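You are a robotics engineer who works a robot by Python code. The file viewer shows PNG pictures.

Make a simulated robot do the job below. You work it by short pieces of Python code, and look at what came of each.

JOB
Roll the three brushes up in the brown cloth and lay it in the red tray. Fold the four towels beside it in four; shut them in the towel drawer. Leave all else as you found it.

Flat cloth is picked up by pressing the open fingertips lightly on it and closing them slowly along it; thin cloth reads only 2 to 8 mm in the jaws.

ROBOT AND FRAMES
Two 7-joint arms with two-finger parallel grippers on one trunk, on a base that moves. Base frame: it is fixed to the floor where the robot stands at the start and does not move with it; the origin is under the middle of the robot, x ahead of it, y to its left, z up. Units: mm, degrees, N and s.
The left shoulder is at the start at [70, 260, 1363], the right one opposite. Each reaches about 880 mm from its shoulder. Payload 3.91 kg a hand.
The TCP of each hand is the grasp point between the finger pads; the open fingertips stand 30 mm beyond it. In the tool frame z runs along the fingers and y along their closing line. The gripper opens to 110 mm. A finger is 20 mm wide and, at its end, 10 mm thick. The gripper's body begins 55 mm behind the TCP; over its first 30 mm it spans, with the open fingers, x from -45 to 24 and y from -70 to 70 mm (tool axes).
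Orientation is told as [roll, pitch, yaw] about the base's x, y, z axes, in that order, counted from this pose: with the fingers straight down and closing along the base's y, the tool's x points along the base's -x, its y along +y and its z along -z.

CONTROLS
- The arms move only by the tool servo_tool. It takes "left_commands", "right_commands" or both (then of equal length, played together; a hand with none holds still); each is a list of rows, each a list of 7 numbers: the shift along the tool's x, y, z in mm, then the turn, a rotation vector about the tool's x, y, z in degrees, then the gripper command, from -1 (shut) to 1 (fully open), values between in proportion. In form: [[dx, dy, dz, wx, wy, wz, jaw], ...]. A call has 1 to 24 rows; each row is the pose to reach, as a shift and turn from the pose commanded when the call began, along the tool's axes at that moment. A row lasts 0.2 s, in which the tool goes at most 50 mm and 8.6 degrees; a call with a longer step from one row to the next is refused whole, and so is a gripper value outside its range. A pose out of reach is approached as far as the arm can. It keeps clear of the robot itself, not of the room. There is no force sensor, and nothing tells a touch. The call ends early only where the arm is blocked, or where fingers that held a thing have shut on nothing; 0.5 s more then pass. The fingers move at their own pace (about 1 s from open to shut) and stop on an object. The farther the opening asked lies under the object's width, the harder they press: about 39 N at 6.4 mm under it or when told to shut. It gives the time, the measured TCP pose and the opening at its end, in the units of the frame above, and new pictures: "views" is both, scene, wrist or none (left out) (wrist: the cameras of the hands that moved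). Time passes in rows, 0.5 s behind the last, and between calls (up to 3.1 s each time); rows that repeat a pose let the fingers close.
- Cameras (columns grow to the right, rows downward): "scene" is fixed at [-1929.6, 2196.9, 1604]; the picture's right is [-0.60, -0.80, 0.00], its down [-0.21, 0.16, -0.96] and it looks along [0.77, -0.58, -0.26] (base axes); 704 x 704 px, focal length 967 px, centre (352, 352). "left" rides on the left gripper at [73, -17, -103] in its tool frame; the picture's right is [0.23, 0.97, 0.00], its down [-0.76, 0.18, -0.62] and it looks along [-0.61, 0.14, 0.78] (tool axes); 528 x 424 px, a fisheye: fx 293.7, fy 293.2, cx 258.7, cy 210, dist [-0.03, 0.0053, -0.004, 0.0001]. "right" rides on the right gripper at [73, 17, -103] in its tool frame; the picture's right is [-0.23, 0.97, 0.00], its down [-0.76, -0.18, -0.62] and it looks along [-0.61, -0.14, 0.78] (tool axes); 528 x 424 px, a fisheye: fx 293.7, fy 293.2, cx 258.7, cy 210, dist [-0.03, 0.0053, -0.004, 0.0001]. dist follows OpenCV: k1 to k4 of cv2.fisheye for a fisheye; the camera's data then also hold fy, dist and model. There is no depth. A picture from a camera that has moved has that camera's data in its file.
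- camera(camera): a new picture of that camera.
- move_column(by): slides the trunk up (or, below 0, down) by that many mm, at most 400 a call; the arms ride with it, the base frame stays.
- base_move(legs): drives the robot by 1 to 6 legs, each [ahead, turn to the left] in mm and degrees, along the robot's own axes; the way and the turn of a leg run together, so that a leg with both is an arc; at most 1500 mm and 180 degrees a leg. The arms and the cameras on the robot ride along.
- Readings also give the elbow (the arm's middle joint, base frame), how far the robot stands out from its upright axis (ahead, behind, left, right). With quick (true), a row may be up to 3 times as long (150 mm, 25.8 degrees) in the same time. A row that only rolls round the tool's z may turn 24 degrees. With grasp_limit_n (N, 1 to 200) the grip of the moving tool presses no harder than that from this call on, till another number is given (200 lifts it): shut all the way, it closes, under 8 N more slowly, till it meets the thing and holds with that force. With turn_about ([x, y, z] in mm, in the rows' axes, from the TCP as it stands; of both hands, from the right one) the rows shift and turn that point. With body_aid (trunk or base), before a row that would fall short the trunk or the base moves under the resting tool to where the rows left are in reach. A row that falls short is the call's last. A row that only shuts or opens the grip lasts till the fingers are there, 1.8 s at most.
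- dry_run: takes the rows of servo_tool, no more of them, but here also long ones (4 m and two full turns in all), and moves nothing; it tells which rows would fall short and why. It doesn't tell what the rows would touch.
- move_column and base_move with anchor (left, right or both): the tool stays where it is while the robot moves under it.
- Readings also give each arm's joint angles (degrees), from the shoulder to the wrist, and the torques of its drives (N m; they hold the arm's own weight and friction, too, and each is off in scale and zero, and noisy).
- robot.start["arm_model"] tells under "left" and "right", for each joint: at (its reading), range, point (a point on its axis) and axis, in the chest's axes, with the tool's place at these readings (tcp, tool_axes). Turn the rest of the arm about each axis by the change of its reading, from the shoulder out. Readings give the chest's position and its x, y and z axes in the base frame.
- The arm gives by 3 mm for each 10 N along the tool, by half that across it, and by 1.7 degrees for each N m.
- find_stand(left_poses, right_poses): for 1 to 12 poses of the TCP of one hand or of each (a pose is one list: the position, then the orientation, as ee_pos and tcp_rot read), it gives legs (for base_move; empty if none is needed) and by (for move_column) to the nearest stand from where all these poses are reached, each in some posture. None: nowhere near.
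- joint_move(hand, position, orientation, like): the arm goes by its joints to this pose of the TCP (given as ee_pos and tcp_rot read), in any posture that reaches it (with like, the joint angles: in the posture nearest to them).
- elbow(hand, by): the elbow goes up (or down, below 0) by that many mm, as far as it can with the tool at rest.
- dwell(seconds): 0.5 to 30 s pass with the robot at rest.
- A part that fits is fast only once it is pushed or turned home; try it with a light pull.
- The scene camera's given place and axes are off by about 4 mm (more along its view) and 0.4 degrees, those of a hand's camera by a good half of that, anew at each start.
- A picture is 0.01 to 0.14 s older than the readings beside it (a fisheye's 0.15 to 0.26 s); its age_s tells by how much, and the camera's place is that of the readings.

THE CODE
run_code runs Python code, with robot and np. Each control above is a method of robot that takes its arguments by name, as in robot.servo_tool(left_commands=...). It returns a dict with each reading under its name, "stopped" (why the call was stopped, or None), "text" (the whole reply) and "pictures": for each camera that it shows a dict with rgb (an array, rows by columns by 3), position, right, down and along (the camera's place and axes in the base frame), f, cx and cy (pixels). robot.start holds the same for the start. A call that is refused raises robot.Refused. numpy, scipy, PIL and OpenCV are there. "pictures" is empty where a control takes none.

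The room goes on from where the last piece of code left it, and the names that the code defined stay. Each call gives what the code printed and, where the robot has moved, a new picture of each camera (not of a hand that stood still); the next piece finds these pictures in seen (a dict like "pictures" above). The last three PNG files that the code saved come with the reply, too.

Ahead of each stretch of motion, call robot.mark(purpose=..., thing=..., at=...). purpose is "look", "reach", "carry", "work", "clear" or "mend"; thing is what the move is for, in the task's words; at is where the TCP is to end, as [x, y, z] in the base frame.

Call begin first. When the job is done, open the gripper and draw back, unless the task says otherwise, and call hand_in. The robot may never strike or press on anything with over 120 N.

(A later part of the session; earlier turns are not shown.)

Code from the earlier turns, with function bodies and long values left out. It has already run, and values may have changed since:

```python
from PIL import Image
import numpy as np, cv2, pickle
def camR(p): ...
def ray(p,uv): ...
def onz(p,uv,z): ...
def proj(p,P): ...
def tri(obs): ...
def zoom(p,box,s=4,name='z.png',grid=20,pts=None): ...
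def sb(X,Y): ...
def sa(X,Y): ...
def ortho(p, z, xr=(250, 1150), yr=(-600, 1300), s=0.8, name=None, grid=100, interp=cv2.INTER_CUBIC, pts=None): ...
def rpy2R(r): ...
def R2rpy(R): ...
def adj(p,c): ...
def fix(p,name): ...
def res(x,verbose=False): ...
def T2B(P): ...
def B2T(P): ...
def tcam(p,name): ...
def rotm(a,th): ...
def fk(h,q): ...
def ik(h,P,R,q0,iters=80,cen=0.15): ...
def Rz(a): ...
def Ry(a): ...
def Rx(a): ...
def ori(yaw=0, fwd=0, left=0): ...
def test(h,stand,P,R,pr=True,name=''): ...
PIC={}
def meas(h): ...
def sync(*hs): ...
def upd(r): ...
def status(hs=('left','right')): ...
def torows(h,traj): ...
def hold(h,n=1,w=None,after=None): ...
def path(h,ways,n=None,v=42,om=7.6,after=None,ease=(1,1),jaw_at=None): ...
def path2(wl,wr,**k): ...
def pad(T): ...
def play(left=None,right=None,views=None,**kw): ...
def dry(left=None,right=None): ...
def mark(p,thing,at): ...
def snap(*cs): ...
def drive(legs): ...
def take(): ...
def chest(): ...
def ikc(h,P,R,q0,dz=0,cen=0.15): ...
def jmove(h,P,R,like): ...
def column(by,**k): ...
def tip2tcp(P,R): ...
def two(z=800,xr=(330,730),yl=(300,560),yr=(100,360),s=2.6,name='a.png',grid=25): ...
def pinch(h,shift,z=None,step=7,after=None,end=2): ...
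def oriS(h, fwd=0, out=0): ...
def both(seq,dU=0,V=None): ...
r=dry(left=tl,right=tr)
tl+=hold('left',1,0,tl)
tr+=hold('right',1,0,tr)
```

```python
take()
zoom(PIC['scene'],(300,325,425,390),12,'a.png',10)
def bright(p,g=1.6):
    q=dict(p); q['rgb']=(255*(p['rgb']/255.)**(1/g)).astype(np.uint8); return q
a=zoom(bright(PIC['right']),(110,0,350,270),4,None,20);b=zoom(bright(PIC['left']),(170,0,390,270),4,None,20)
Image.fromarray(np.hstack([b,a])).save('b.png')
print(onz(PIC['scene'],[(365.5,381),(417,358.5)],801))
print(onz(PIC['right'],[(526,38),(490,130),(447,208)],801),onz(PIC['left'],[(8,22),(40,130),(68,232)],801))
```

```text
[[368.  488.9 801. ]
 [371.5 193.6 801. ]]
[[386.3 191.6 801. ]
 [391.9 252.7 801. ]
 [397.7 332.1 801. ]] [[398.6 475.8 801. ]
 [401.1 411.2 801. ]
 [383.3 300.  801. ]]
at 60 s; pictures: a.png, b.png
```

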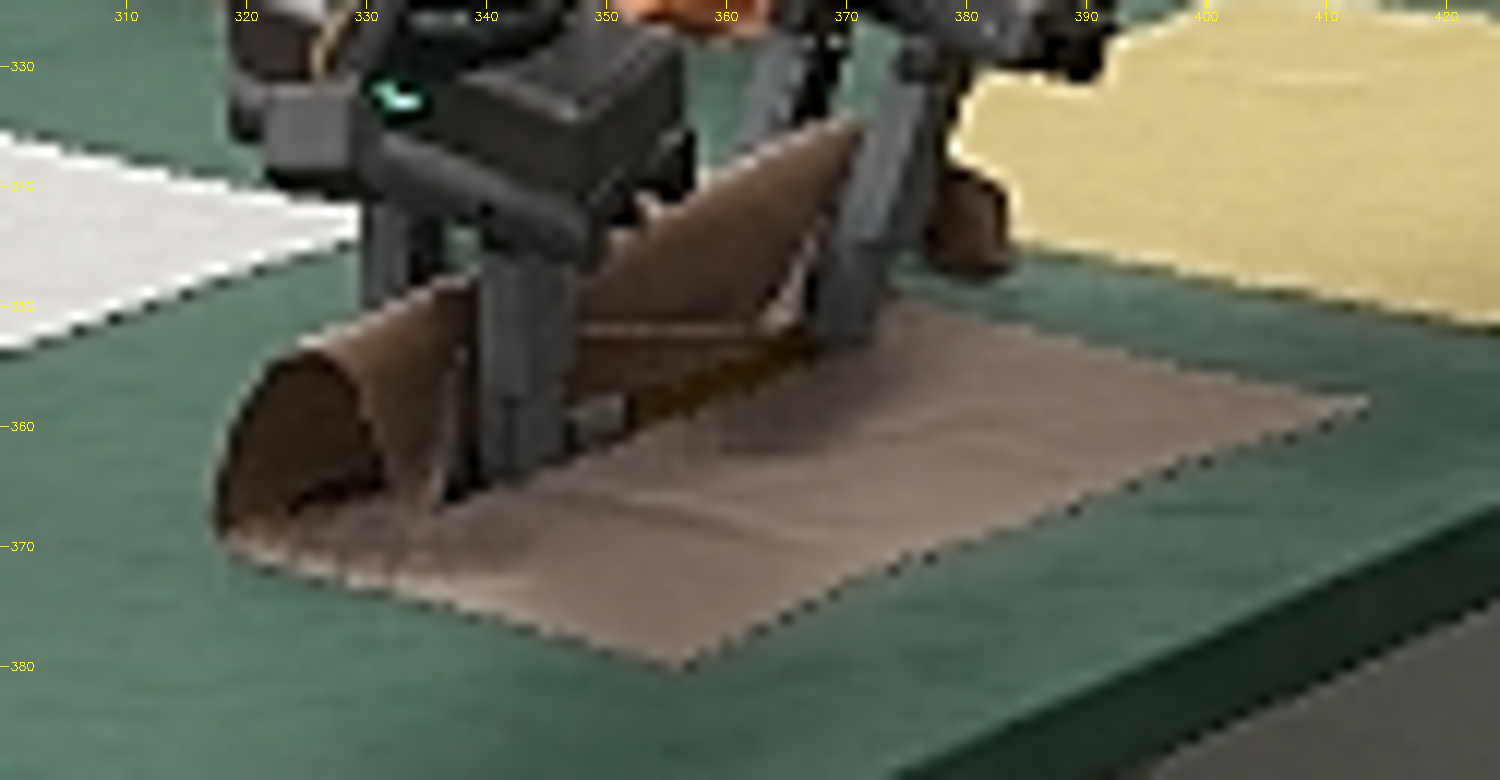

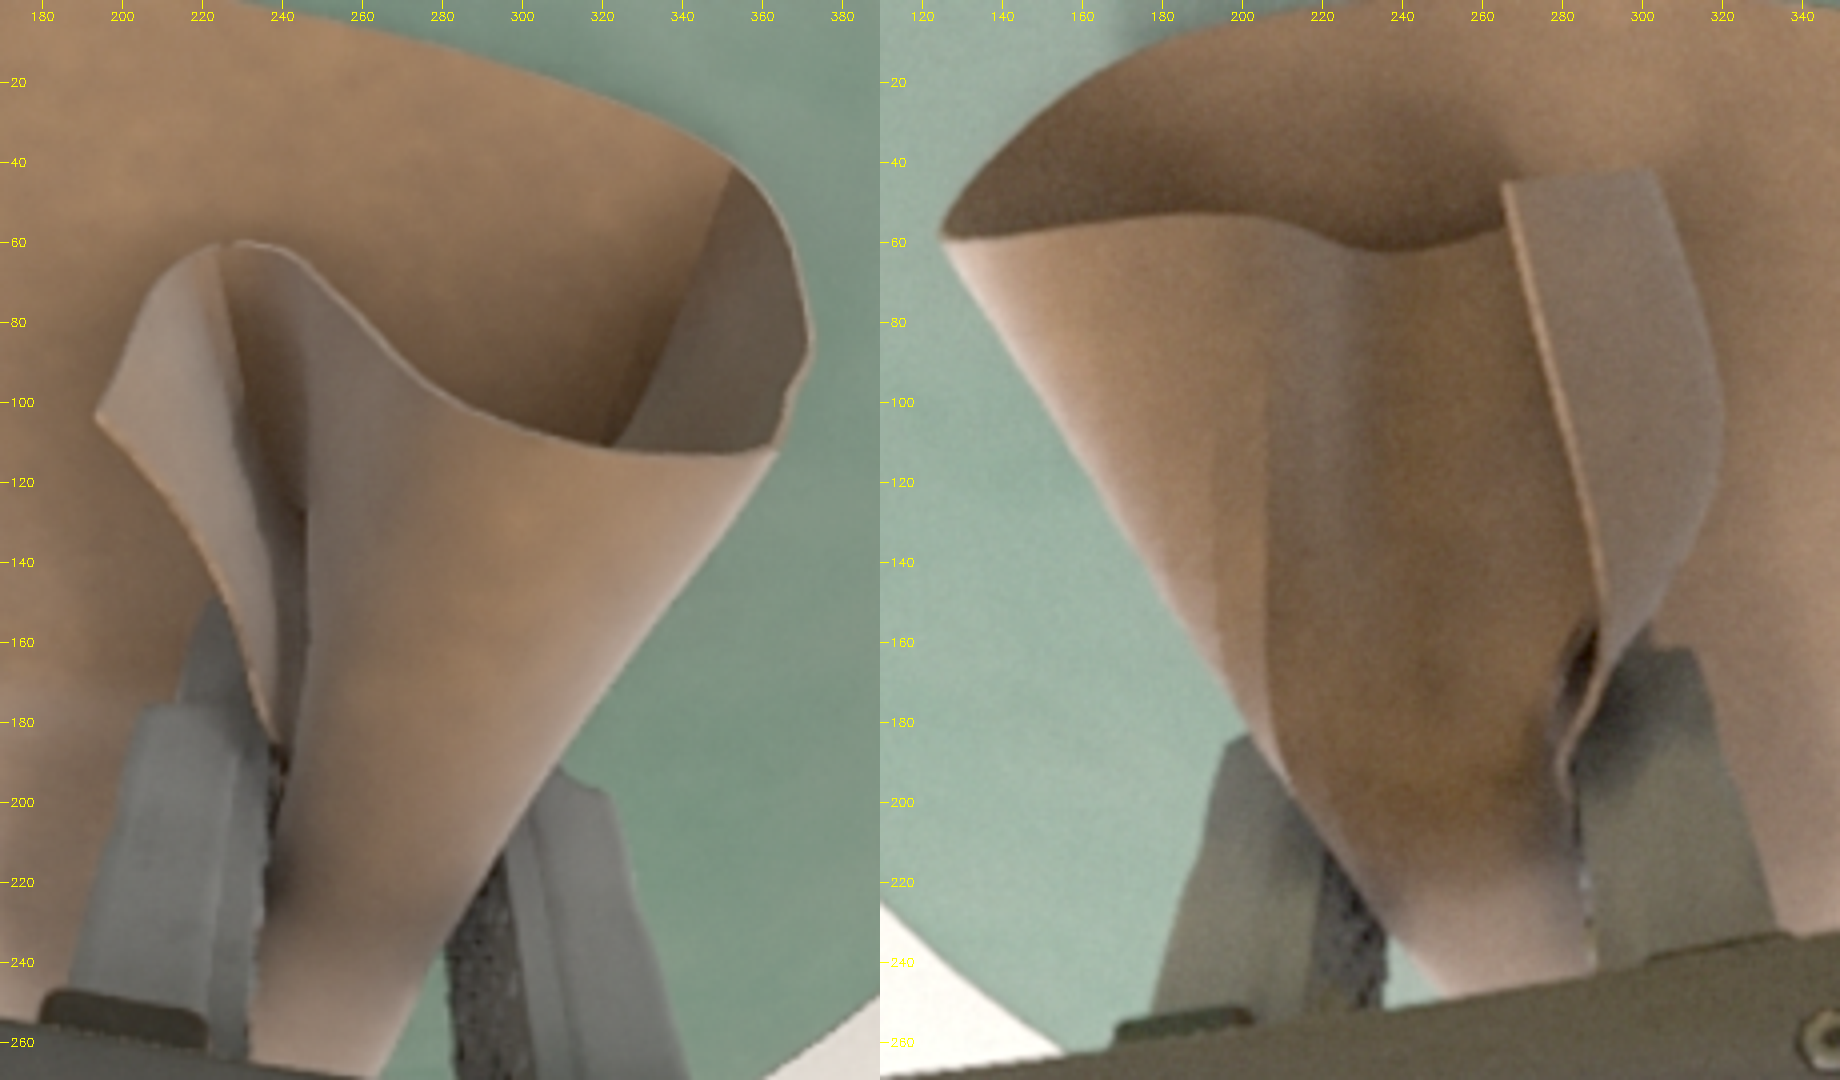

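```python
mark('work','brown cloth',(485,407,846))
tl,tr=path2(*both([(521,817.5,31,17,0)]),v=10,om=6,ease=(1,0))
for s_ in [(514,817.5,26,17,40),(503,817.5,18,17,62),(492,818,11,17,84),(487,818,7,17,88)]:
    a,b=both([s_]); tl+=a; tr+=b
r=dry(left=tl,right=tr)
play(left=tl,right=tr); status()
snap('scene'); zoom(PIC['scene'],(300,325,425,390),12,'a.png',10);
```

```text
every row is in reach
t=62.2 stopped=None base U,V,hd=67,311,0.3 chest z=1266.9
  left [483.5 406.7 846.4] d [ 0.  -0.1 -0.1] rpy [  7.4 -16.9 -92.4] w 88.1 q [  80   24 -115  116  -48  -26   81] elb [ 490  702 1191] tq [18.87, 1.02, 6.73, 1.54, 0.31, 0.07, -0.11]
  right [483.4 248.8 846.1] d [-0.1 -0.5 -0.4] rpy [ -7.6 -16.8  92.3] w 88.1 q [  79   20 -114  114  -50  -27   84] elb [ 499  -46 1186] tq [19.03, -0.96, 7.31, 1.52, 0.68, -0.26, -0.02]
at 62 s; pictures: scene, right, left, a.png
```

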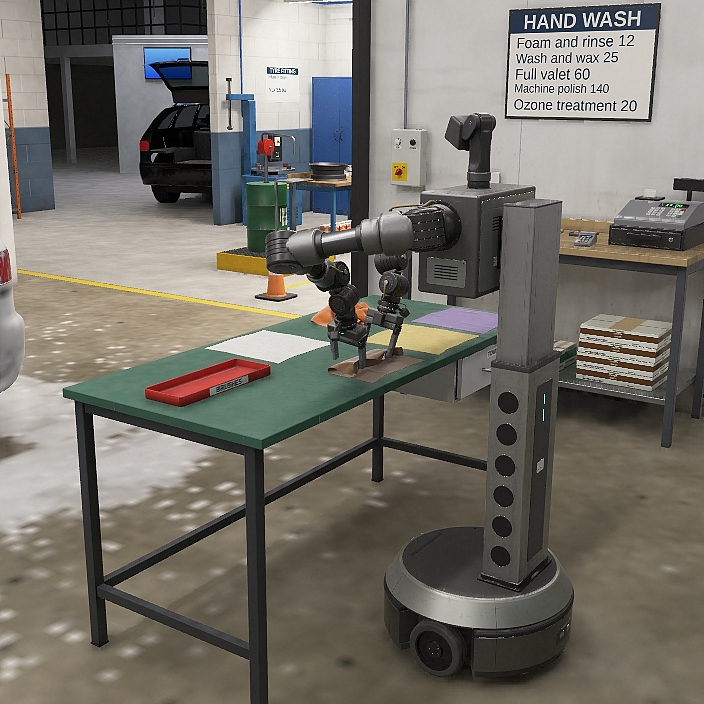

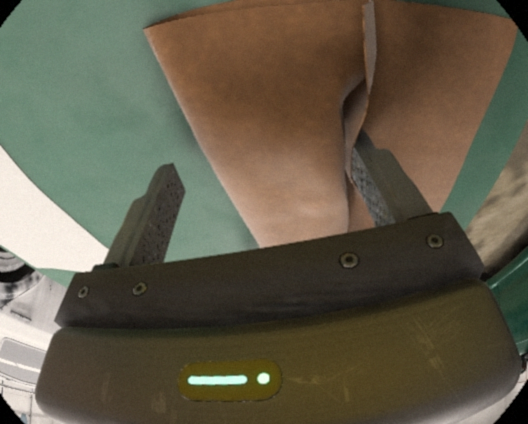

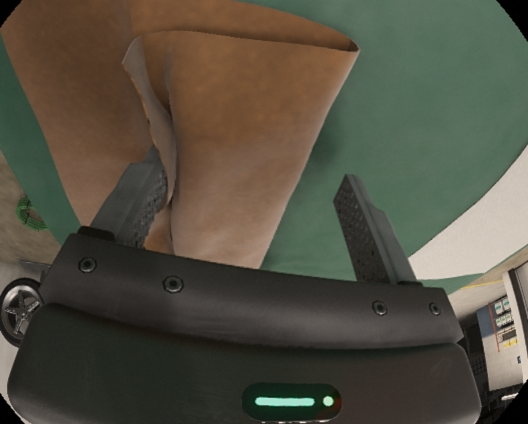

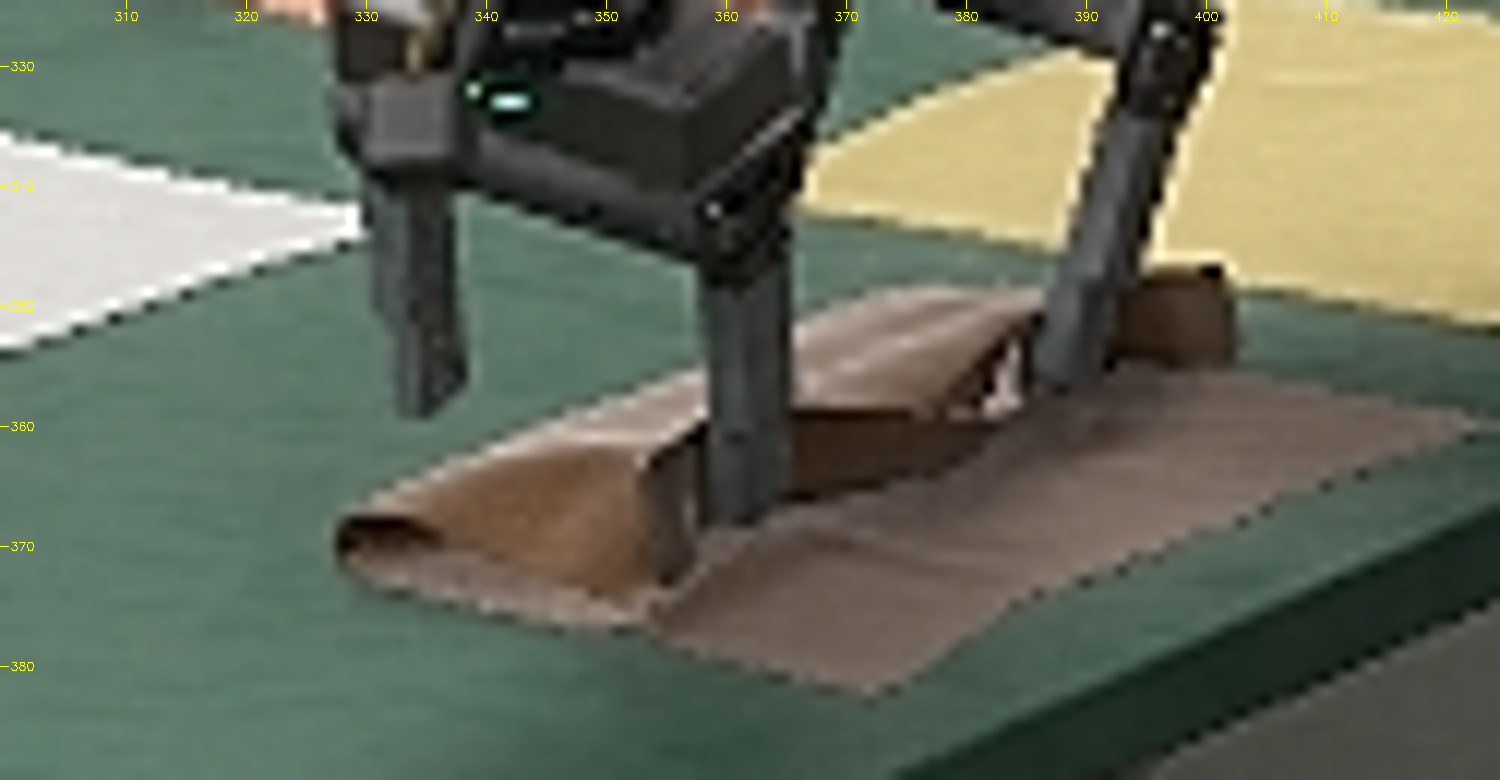

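```python
take()
a=zoom(bright(PIC['right']),(130,0,420,270),3,None,20);b=zoom(bright(PIC['left']),(90,0,380,270),3,None,20)
Image.fromarray(np.hstack([b,a])).save('b.png')
two(z=810,xr=(300,580),yl=(250,520),yr=(140,410),s=3,name='a.png')
print(onz(PIC['right'],[(519,20),(490,130),(455,210)],801),onz(PIC['left'],[(1,40),(35,130),(75,232)],801))
```

```text
[[347.3 185.8 801. ]
 [345.7 261.3 801. ]
 [342.6 351.  801. ]] [[346.3 465.6 801. ]
 [351.7 404.  801. ]
 [342.1 281.7 801. ]]
at 62 s; pictures: b.png, a.png
```

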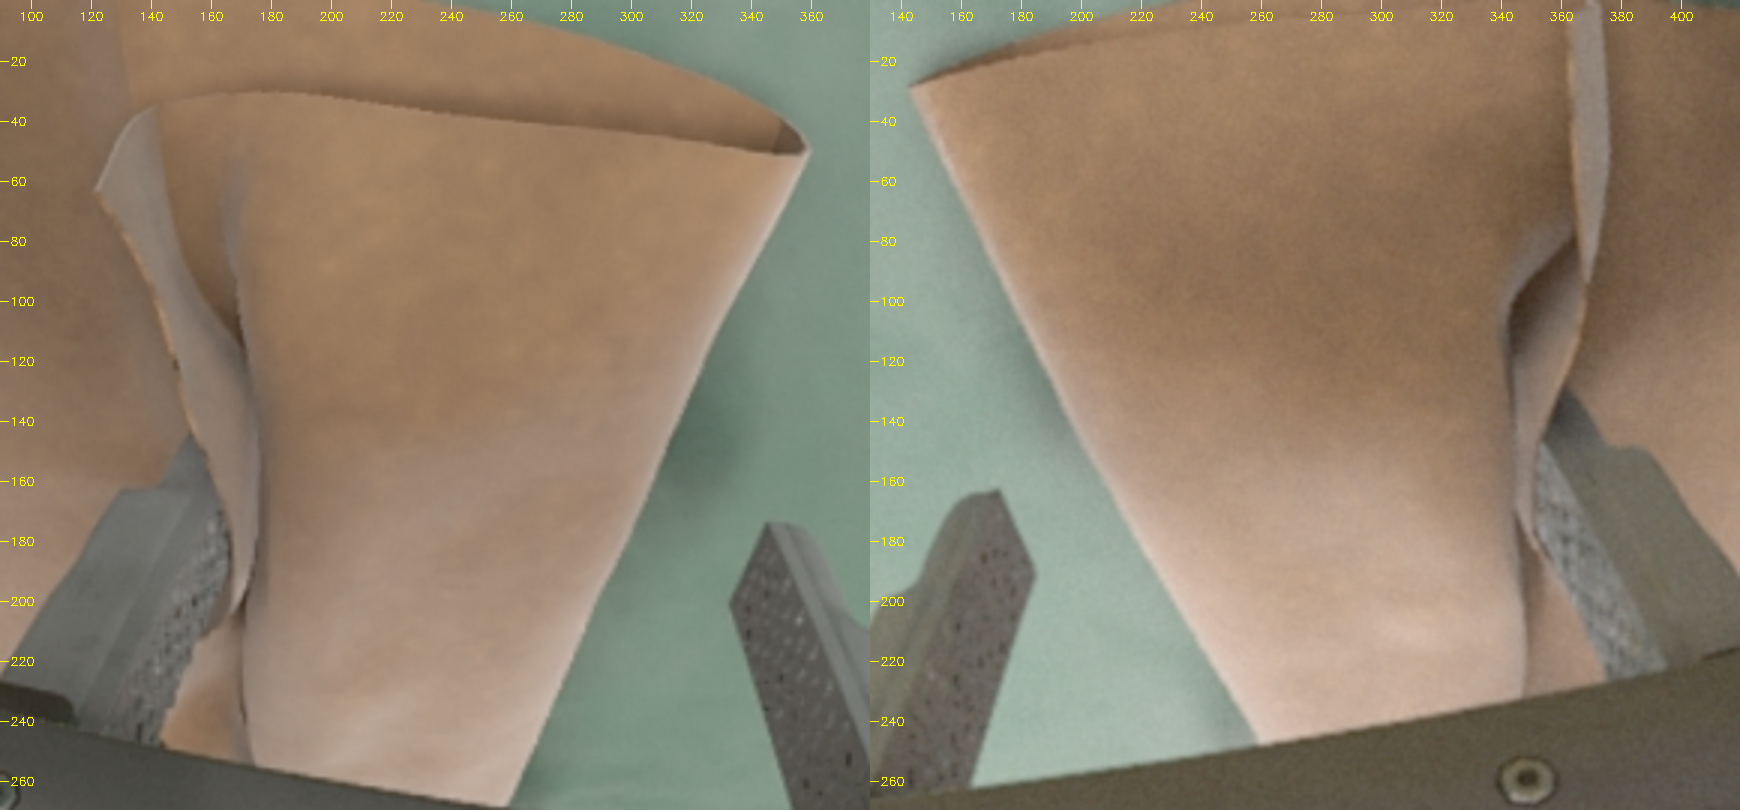

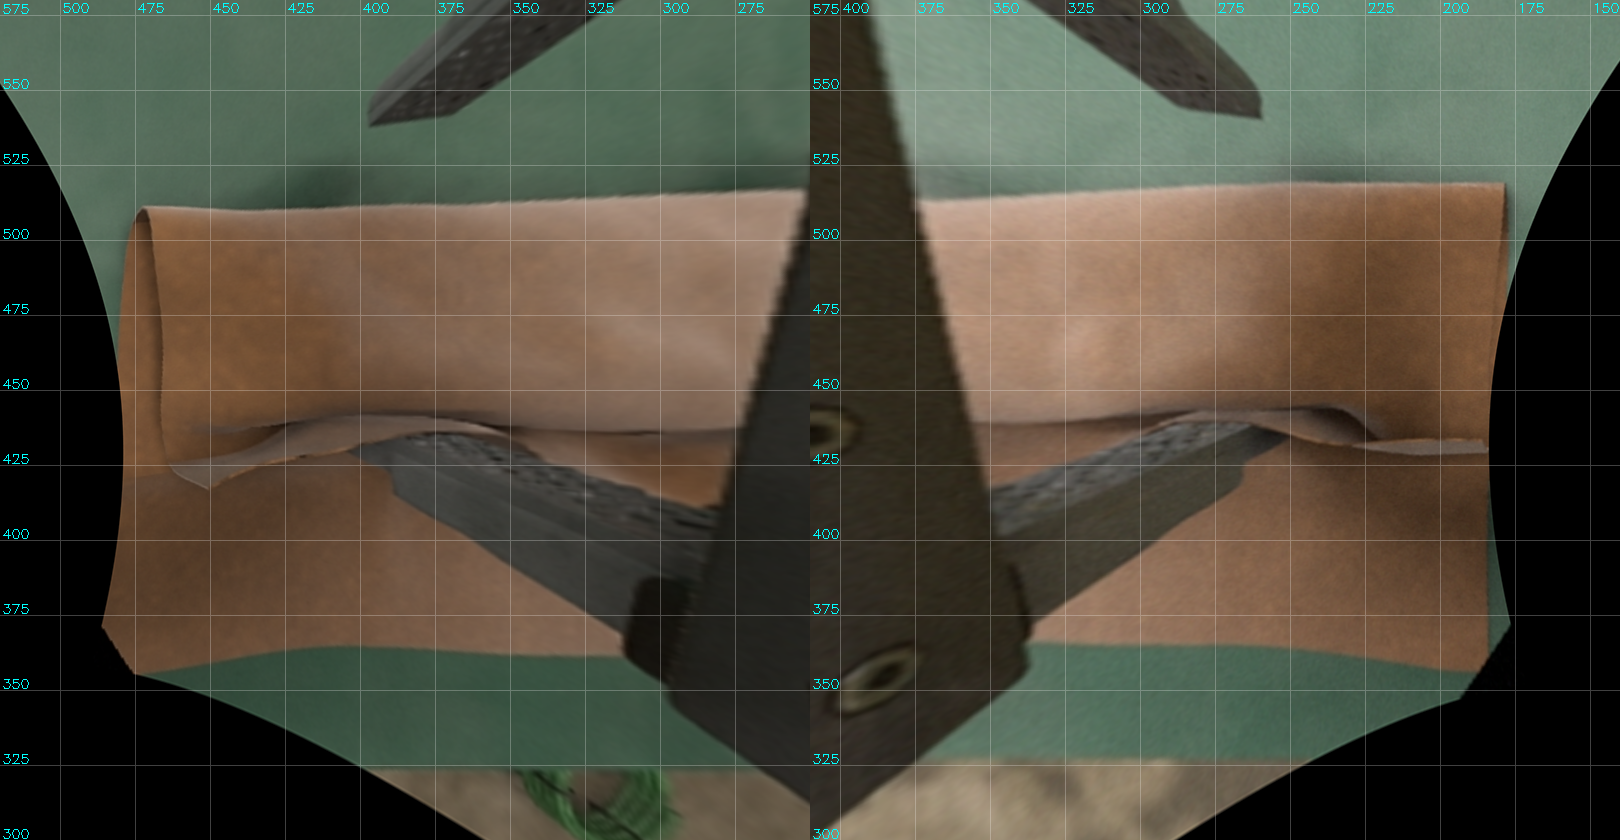

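```python
def bothx(sl,sr):
    # per hand: (Utip,V,Ztip,fwd,out[,w])
    f=lambda h,seq:[(tip2tcp(s[:3],oriS(h,s[3],s[4])),oriS(h,s[3],s[4]),s[5] if len(s)>5 else None) for s in seq]
    return f('left',sl),f('right',sr)
mark('mend','brown cloth',(430,453,860))
tl,tr=path2(*bothx([(478,408,832,6,16,88),(445,438,840,3,13,66),(430,448,832,0,12,46)],[(478,248,832,6,16,88),(448,218,840,3,13,66),(434,208,832,0,12,46)]),v=16,om=6)
r=dry(left=tl,right=tr)
play(left=tl,right=tr); status()
snap('scene'); zoom(PIC['scene'],(300,325,425,390),12,'a.png',10);
```

```text
every row is in reach
t=64.1 stopped=None base U,V,hd=67,311,0.3 chest z=1267.4
  left [430.4 454.7 861.4] d [0.4 0.4 0.1] rpy [  0.  -12.  -90.2] w 46.2 q [  83   27 -118  125  -54  -23   90] elb [ 486  721 1213] tq [17.13, 1.03, 5.74, 2.08, 0.26, 0.16, -0.03]
  right [433.8 201.3 861.3] d [-0.2 -0.4 -0. ] rpy [ -0.2 -11.9  90.6] w 46.2 q [  83   22 -116  123  -56  -23   93] elb [ 498  -64 1207] tq [18.37, -0.76, 6.53, 1.04, 0.4, 0.01, 0.07]
at 64 s; pictures: scene, right, left, a.png
```

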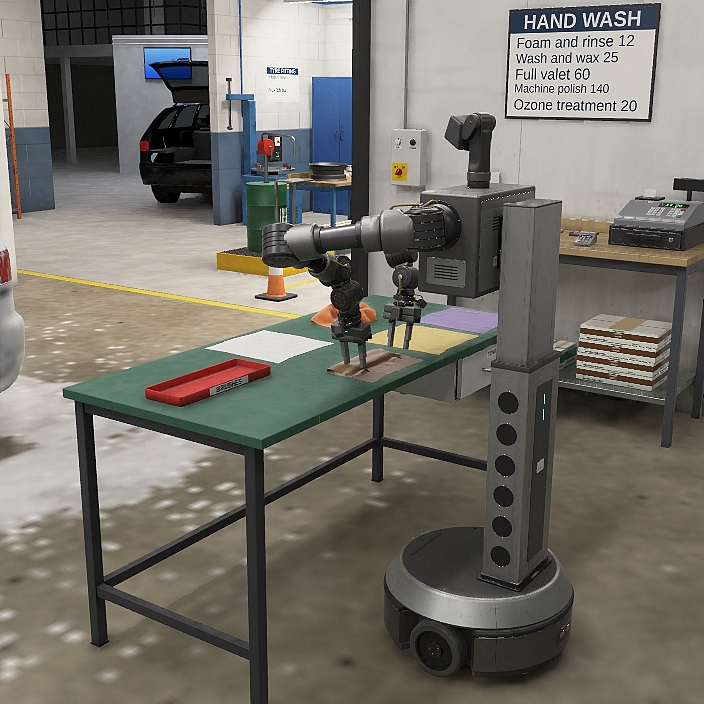

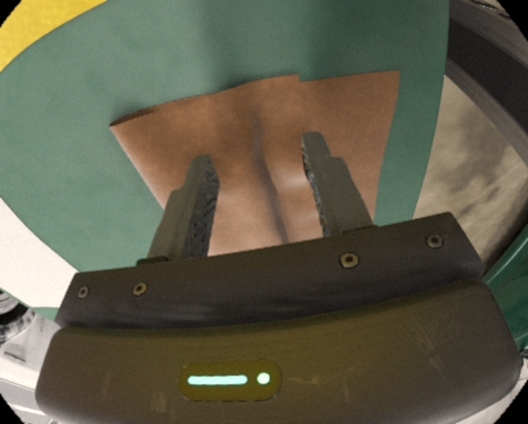

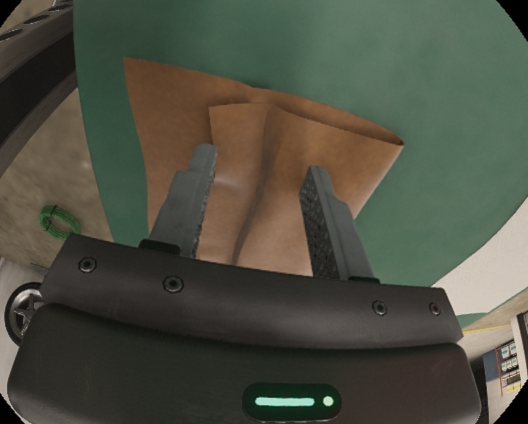

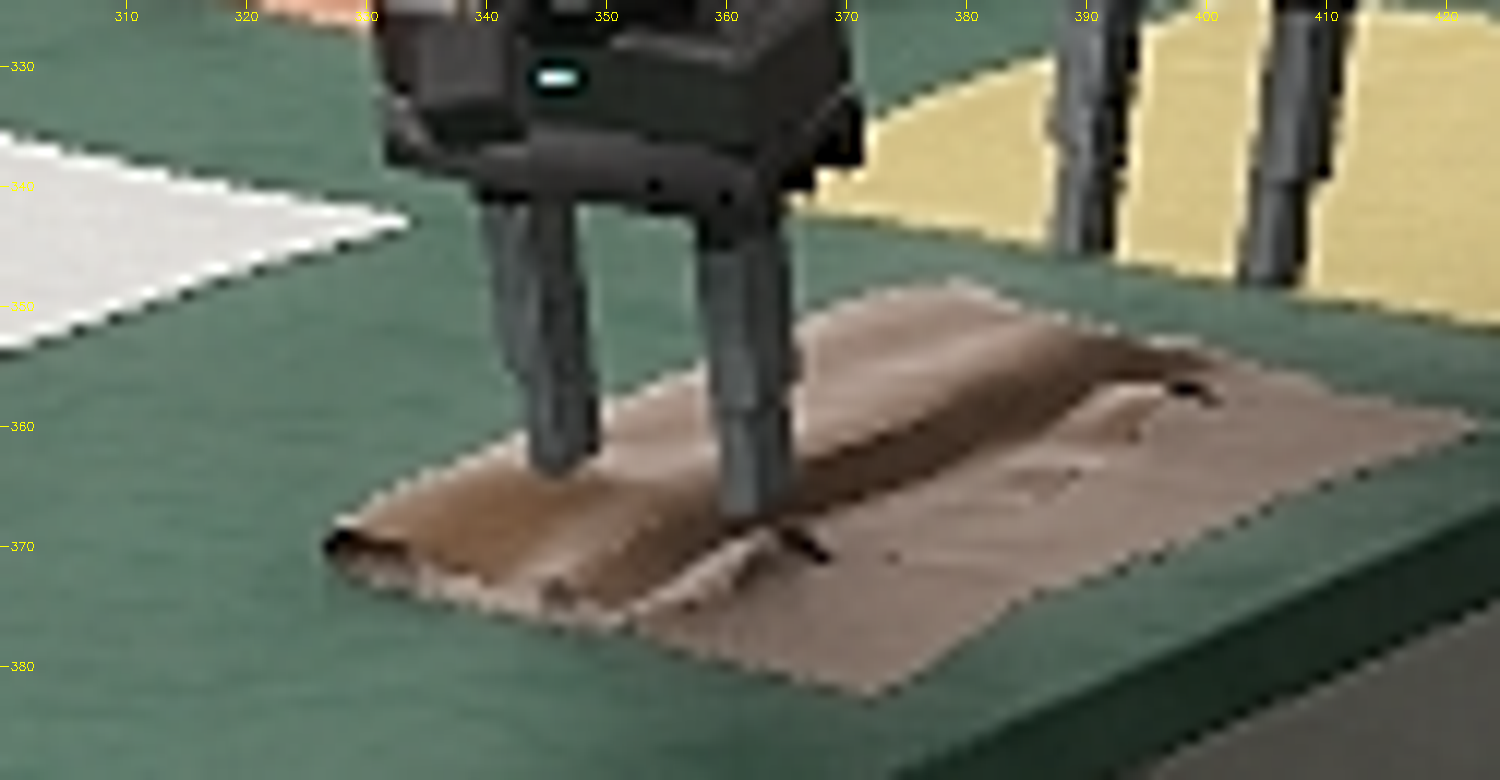

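```python
take()
two(z=802,xr=(300,580),yl=(250,520),yr=(140,410),s=3,name='a.png')
print(onz(PIC['left'],[(124,57),(134,125),(146,180),(148,232)],801.3),'\n',onz(PIC['right'],[(400,70),(393,125),(381,170),(375,220)],801.3))
print(onz(PIC['left'],[(209,106),(211,140)],803),onz(PIC['right'],[(298,74),(301,130)],803))
tl,tr=path2(*bothx([(385,425,835,0,6,34),(367,420,815,0,2,28),(367,420,800.5,0,0,28)],[(385,240,835,0,6,34),(367,243,815,0,2,28),(367,243,800.5,0,0,28)]),v=16,om=6)
r=dry(left=tl,right=tr)
```

```text
[[344.1 487.5 801.3]
 [349.2 441.4 801.3]
 [355.1 393.1 801.3]
 [351.2 324.  801.3]] 
 [[345.9 183.9 801.3]
 [348.3 223.6 801.3]
 [354.  263.4 801.3]
 [353.  325.7 801.3]]
[[395.5 464.  803. ]
 [399.5 440.4 803. ]] [[405.8 178.4 803. ]
 [409.2 215.6 803. ]]
every row is in reach
at 64 s; pictures: scene, a.png
```

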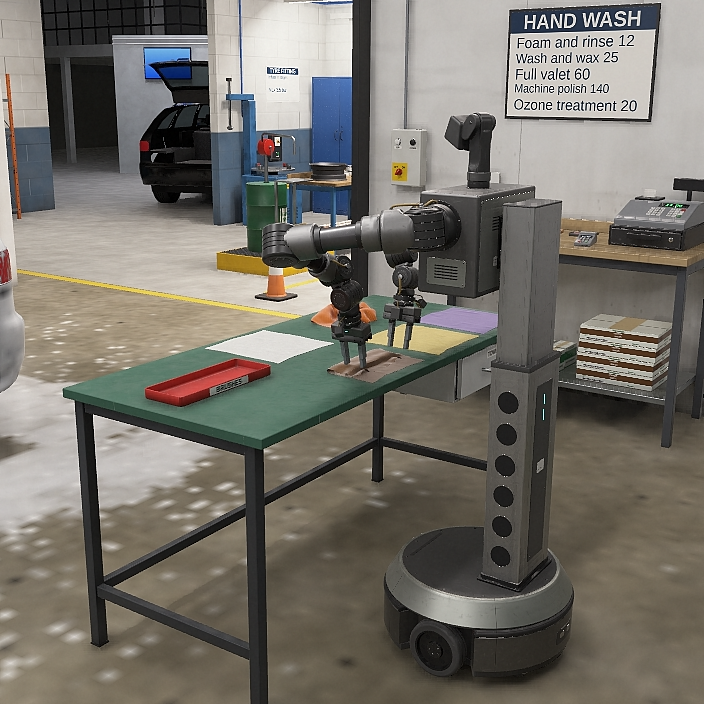

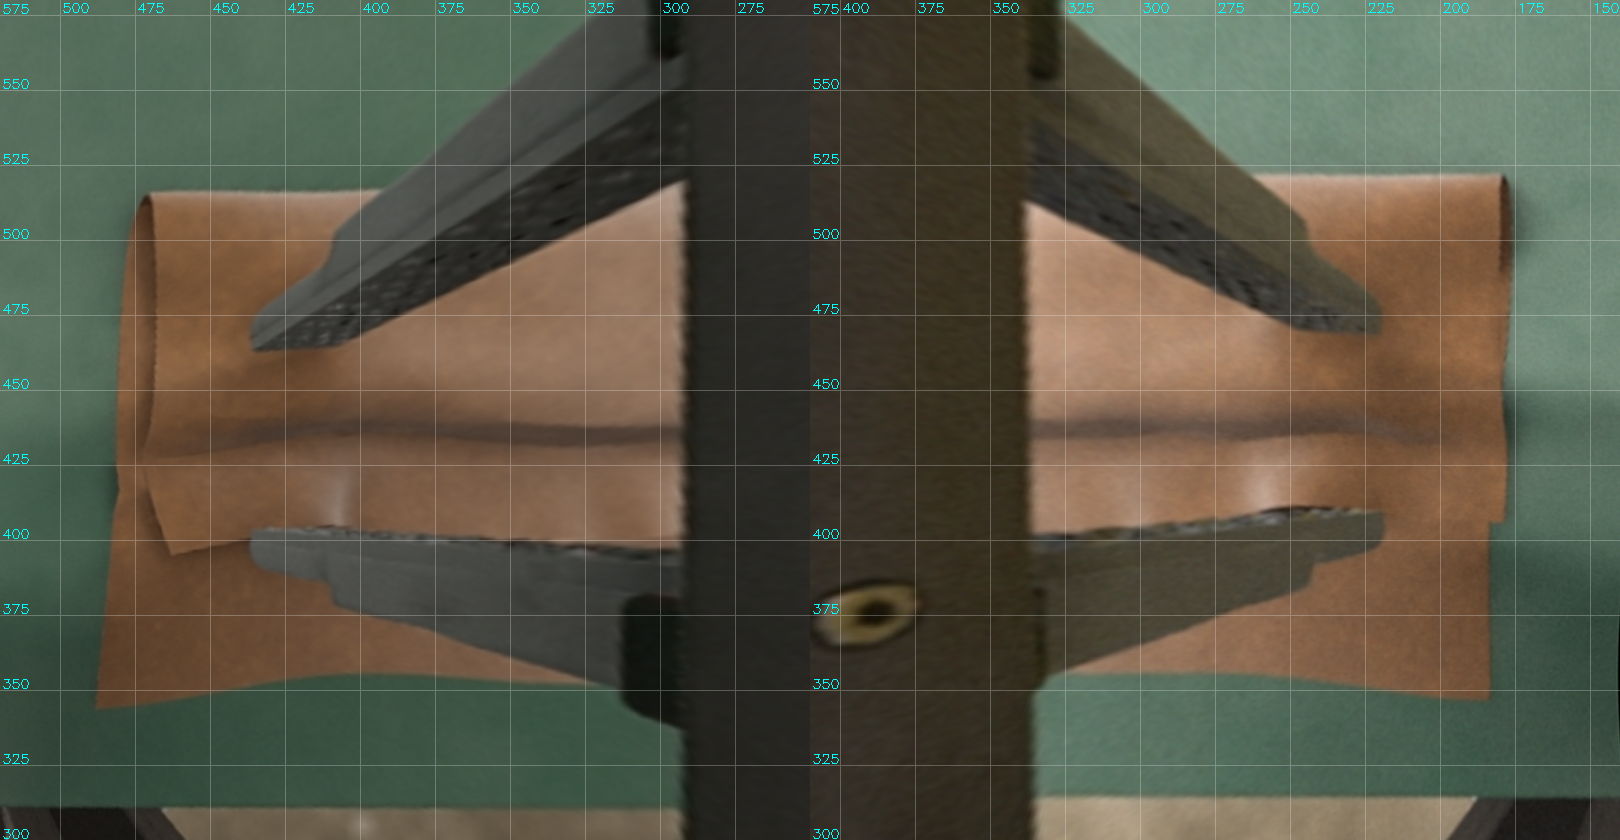

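```python
VL,VR=420,243
tl,tr=path2(*bothx([(385,425,835,0,6,32),(371,420,815,0,1,26),(371,420,800,0,0,26)],[(385,240,835,0,6,32),(369,243,815,0,1,26),(369,243,800,0,0,26)]),v=16,om=6)
tl+=hold('left',1,None,tl); tr+=hold('right',1,None,tr)
tl+=pinch('left',[9,0,0],after=tl,step=5); tr+=pinch('right',[9,0,0],after=tr,step=5)
mark('reach','brown cloth',(380,420,831))
play(left=tl,right=tr); status()
snap('scene'); zoom(PIC['scene'],(300,325,440,395),11,'a.png',10);
```

```text
t=67.0 stopped=None base U,V,hd=67,311,0.3 chest z=1267.7
  left [379.  420.8 831.5] d [-1.   0.8  1.5] rpy [ -0.1   0.2 -90.3] w 2.2 q [  81    6 -124  124  -65  -26  114] elb [ 512  592 1192] tq [16.89, 0.27, 4.69, 1.21, -0.21, 0.12, -0.13]
  right [377.4 242.6 831.2] d [-0.6 -0.4  1.2] rpy [ 0.1  0.3 90.6] w 1.9 q [  80    1 -121  121  -67  -24  117] elb [ 512   72 1187] tq [16.79, -1.5, 5.86, 0.63, -0.13, -0.12, 0.03]
at 67 s; pictures: scene, right, left, a.png
```

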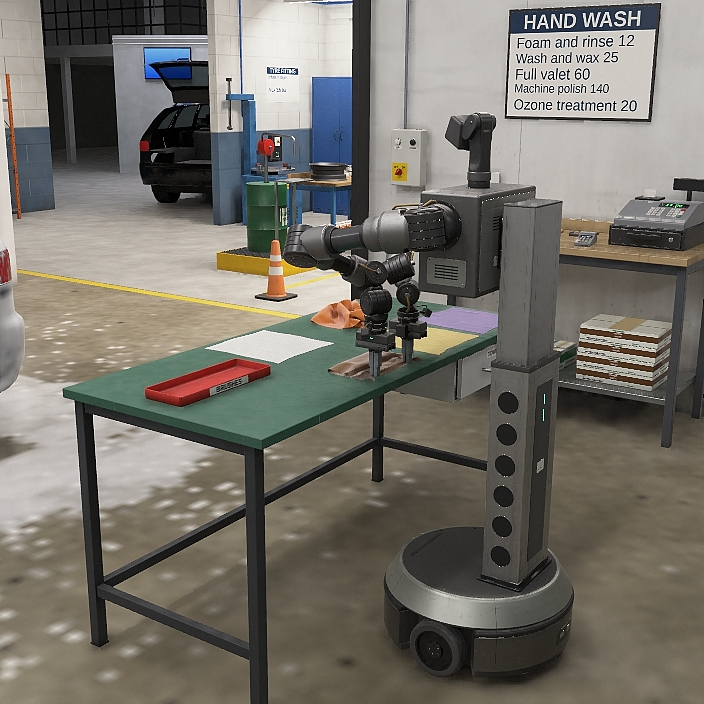

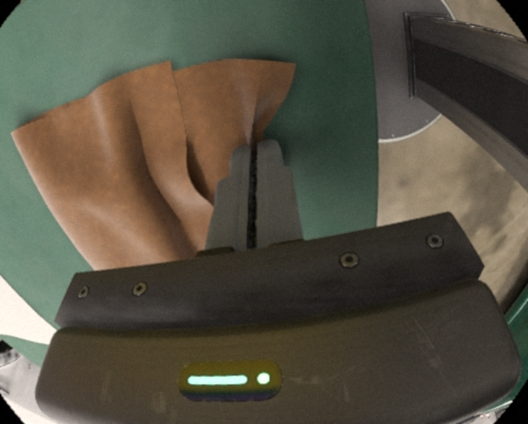

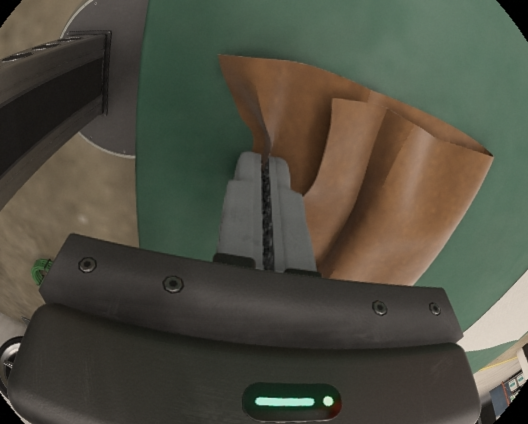

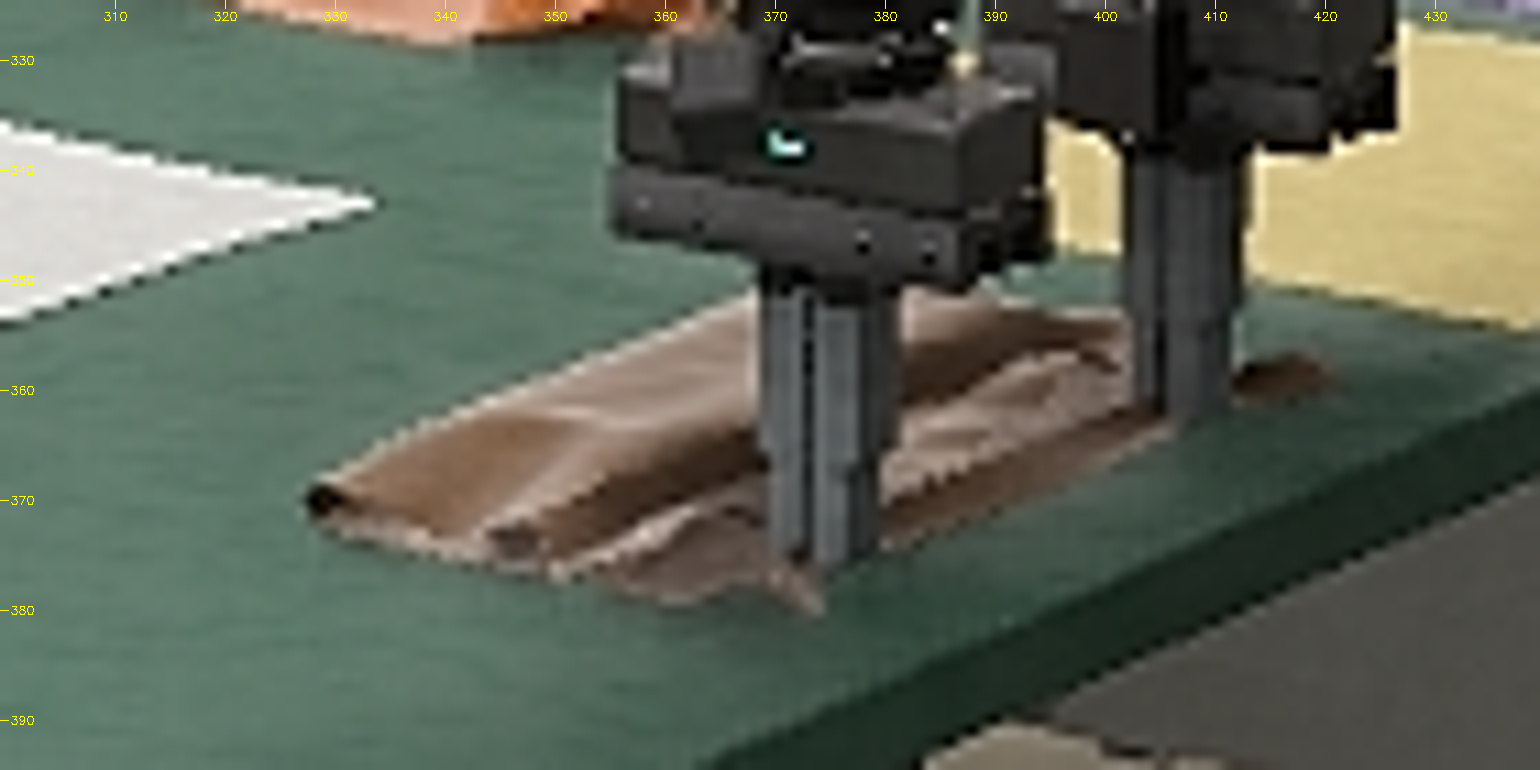

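```python
mark('work','brown cloth',(448,420,940))
tl,tr=path2(*both([(384,828,0,1),(402,857,0,3),(423,884,-4,5),(445,908,-8,6)]),v=12,om=6)
r=dry(left=tl,right=tr)
play(left=tl,right=tr); status()
snap('scene'); zoom(PIC['scene'],(290,310,430,395),11,'a.png',10);
```

```text
every row is in reach
t=70.1 stopped=None base U,V,hd=67,311,0.3 chest z=1268.4
  left [449.4 423.2 937.5] d [ 0.2  0.  -0. ] rpy [ -8.2  -5.8 -89.7] w 2.2 q [  95   18 -113  122  -62    0  100] elb [ 508  667 1287] tq [18.48, 0.59, 6.88, -0.38, 0.01, 0.31, -0.1]
  right [449.4 240.2 937.7] d [0.2 0.3 0.2] rpy [ 8.  -5.8 89.5] w 1.9 q [  93   14 -110  119  -64    0  103] elb [ 516   -5 1279] tq [19.13, -0.67, 7.35, -0.39, 0.36, 0.07, 0.1]
at 70 s; pictures: scene, right, left, a.png
```

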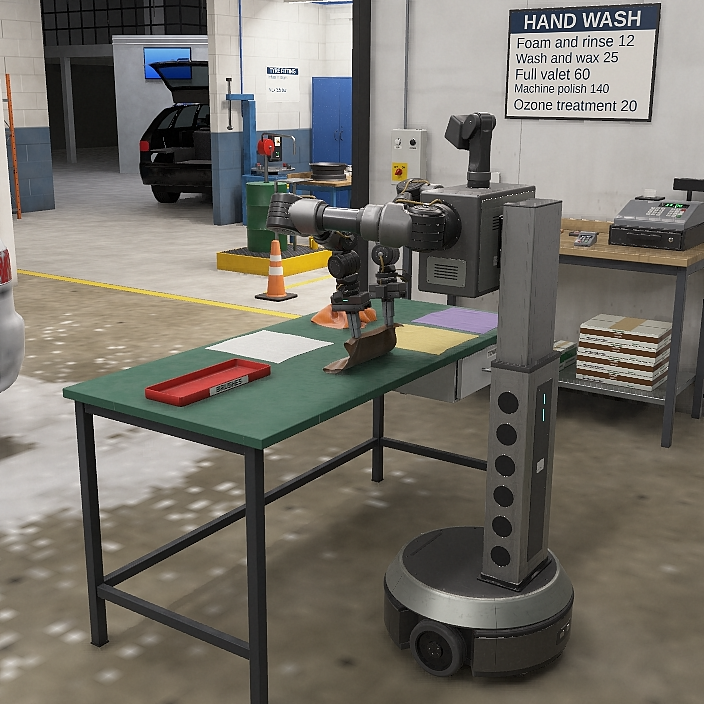

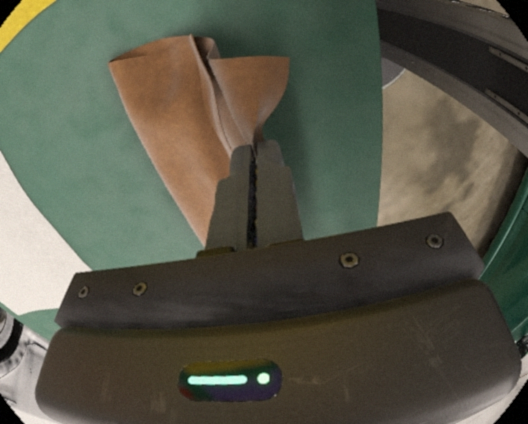

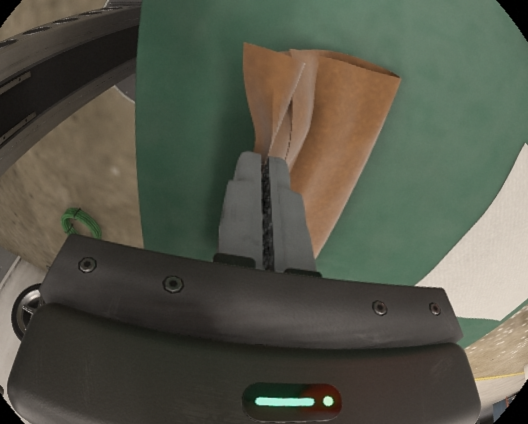

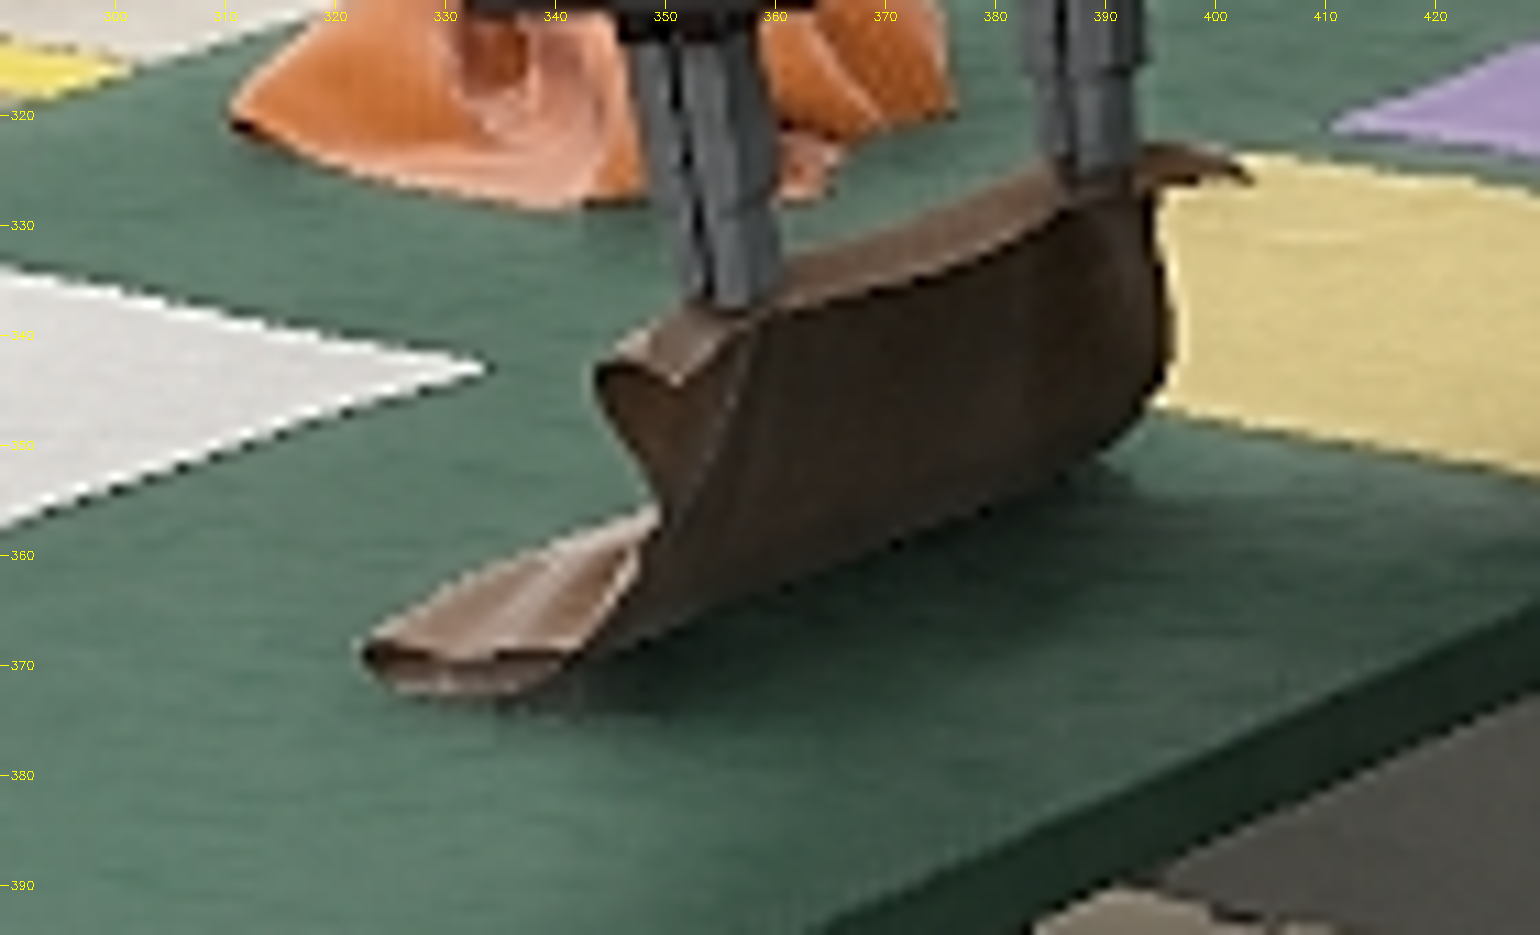

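```python
take()
a=zoom(bright(PIC['right']),(100,20,310,260),4,None,20);b=zoom(bright(PIC['left']),(220,20,430,260),4,None,20)
Image.fromarray(np.hstack([b,a])).save('b.png')
print(onz(PIC['left'],[(400,77),(360,175),(316,256)],806),'\n',onz(PIC['right'],[(110,62),(150,160),(205,246)],806))
print(tri([(PIC['left'],(400,77)),(PIC['scene'],(322.5,369))]))
print(tri([(PIC['left'],(304,63)),(PIC['scene'],(347.5,359))]))
```

```text
[[527.5 474.9 806. ]
 [533.3 375.8 806. ]
 [535.2 251.5 806. ]] 
 [[533.4 180.3 806. ]
 [538.9 277.7 806. ]
 [531.8 406.9 806. ]]
(array([528.6, 475.7, 806.5]), [array([ 1.7, -0.1]), array([0.5, 0.1])])
(array([449.8, 466.1, 848. ]), [array([-3.6,  1.2]), array([-0.8,  0.1])])
at 70 s; pictures: b.png
```

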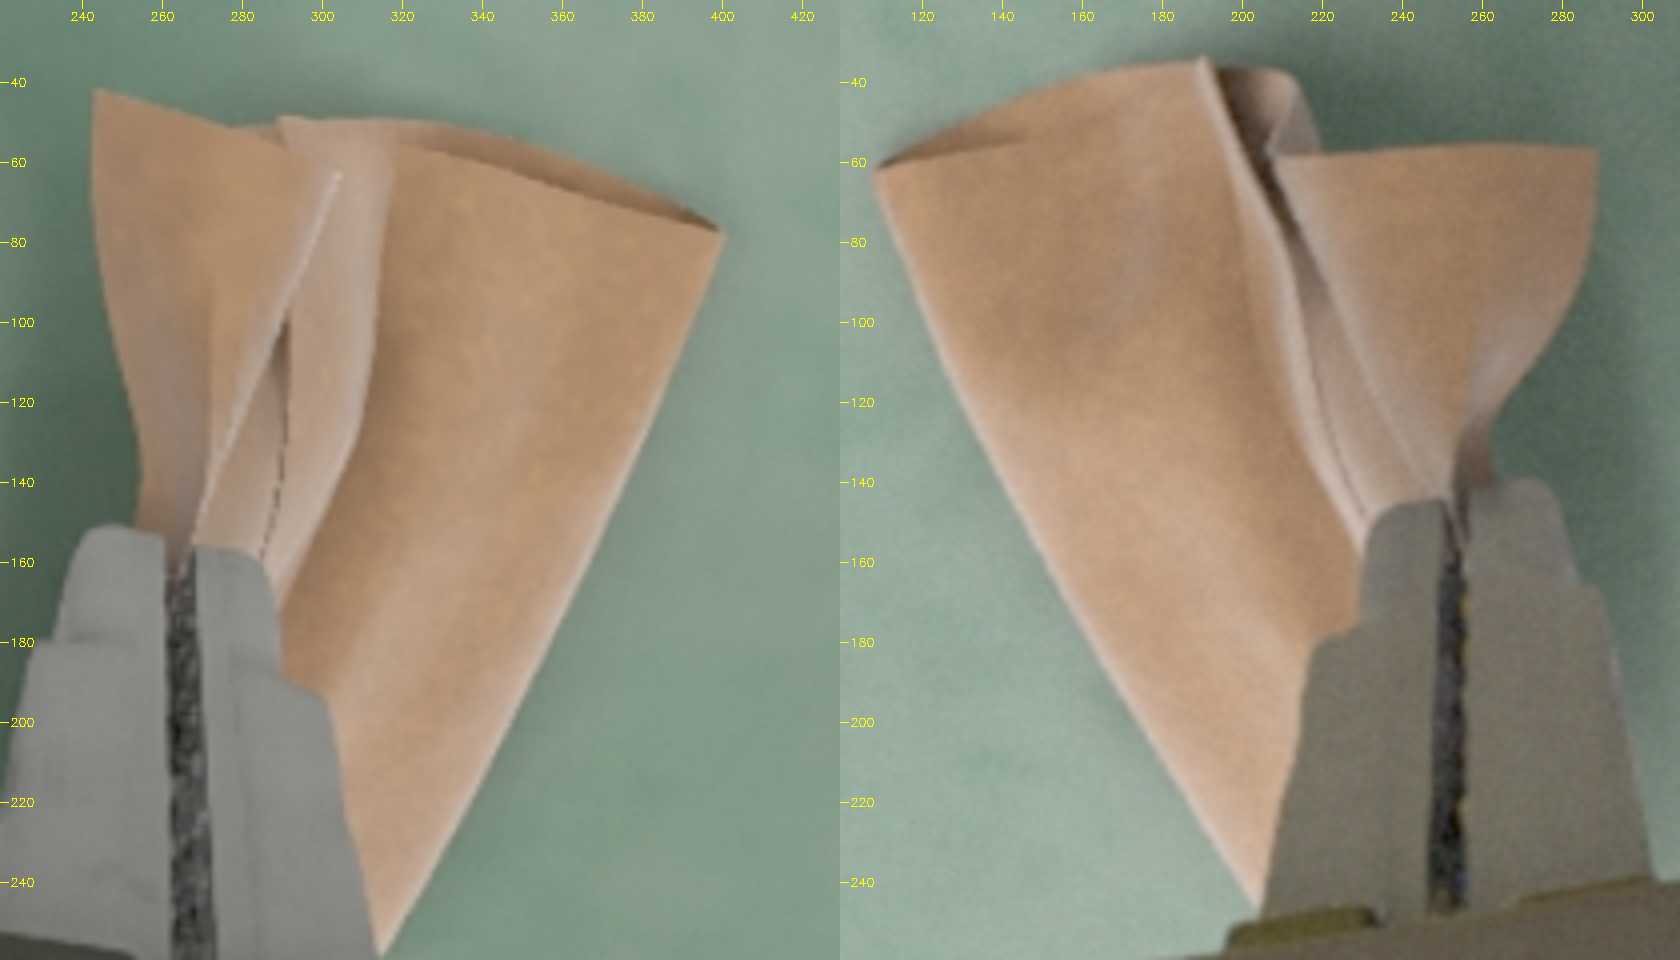

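```python
tl,tr=path2(*both([(472,937,-8,6)]),v=10,om=6)
play(left=tl,right=tr); status()
snap('scene'); zoom(PIC['scene'],(290,300,430,390),11,'a.png',10);
```

```text
t=71.8 stopped=None base U,V,hd=67,311,0.3 chest z=1268.4
  left [476.8 423.1 966. ] d [ 0.6  0.  -0.5] rpy [ -8.2  -5.8 -89.7] w 2.2 q [  98   19 -111  118  -63    6   97] elb [ 505  671 1311] tq [19.51, 0.83, 6.71, -0.52, 0.03, 0.35, -0.05]
  right [476.4 240.  966.8] d [0.3 0.1 0.3] rpy [ 8.  -5.8 89.5] w 1.9 q [  97   14 -108  115  -65    6  100] elb [ 514  -11 1303] tq [20.41, -0.48, 7.64, -1.15, 0.22, 0.19, 0.07]
at 72 s; pictures: scene, right, left, a.png
```

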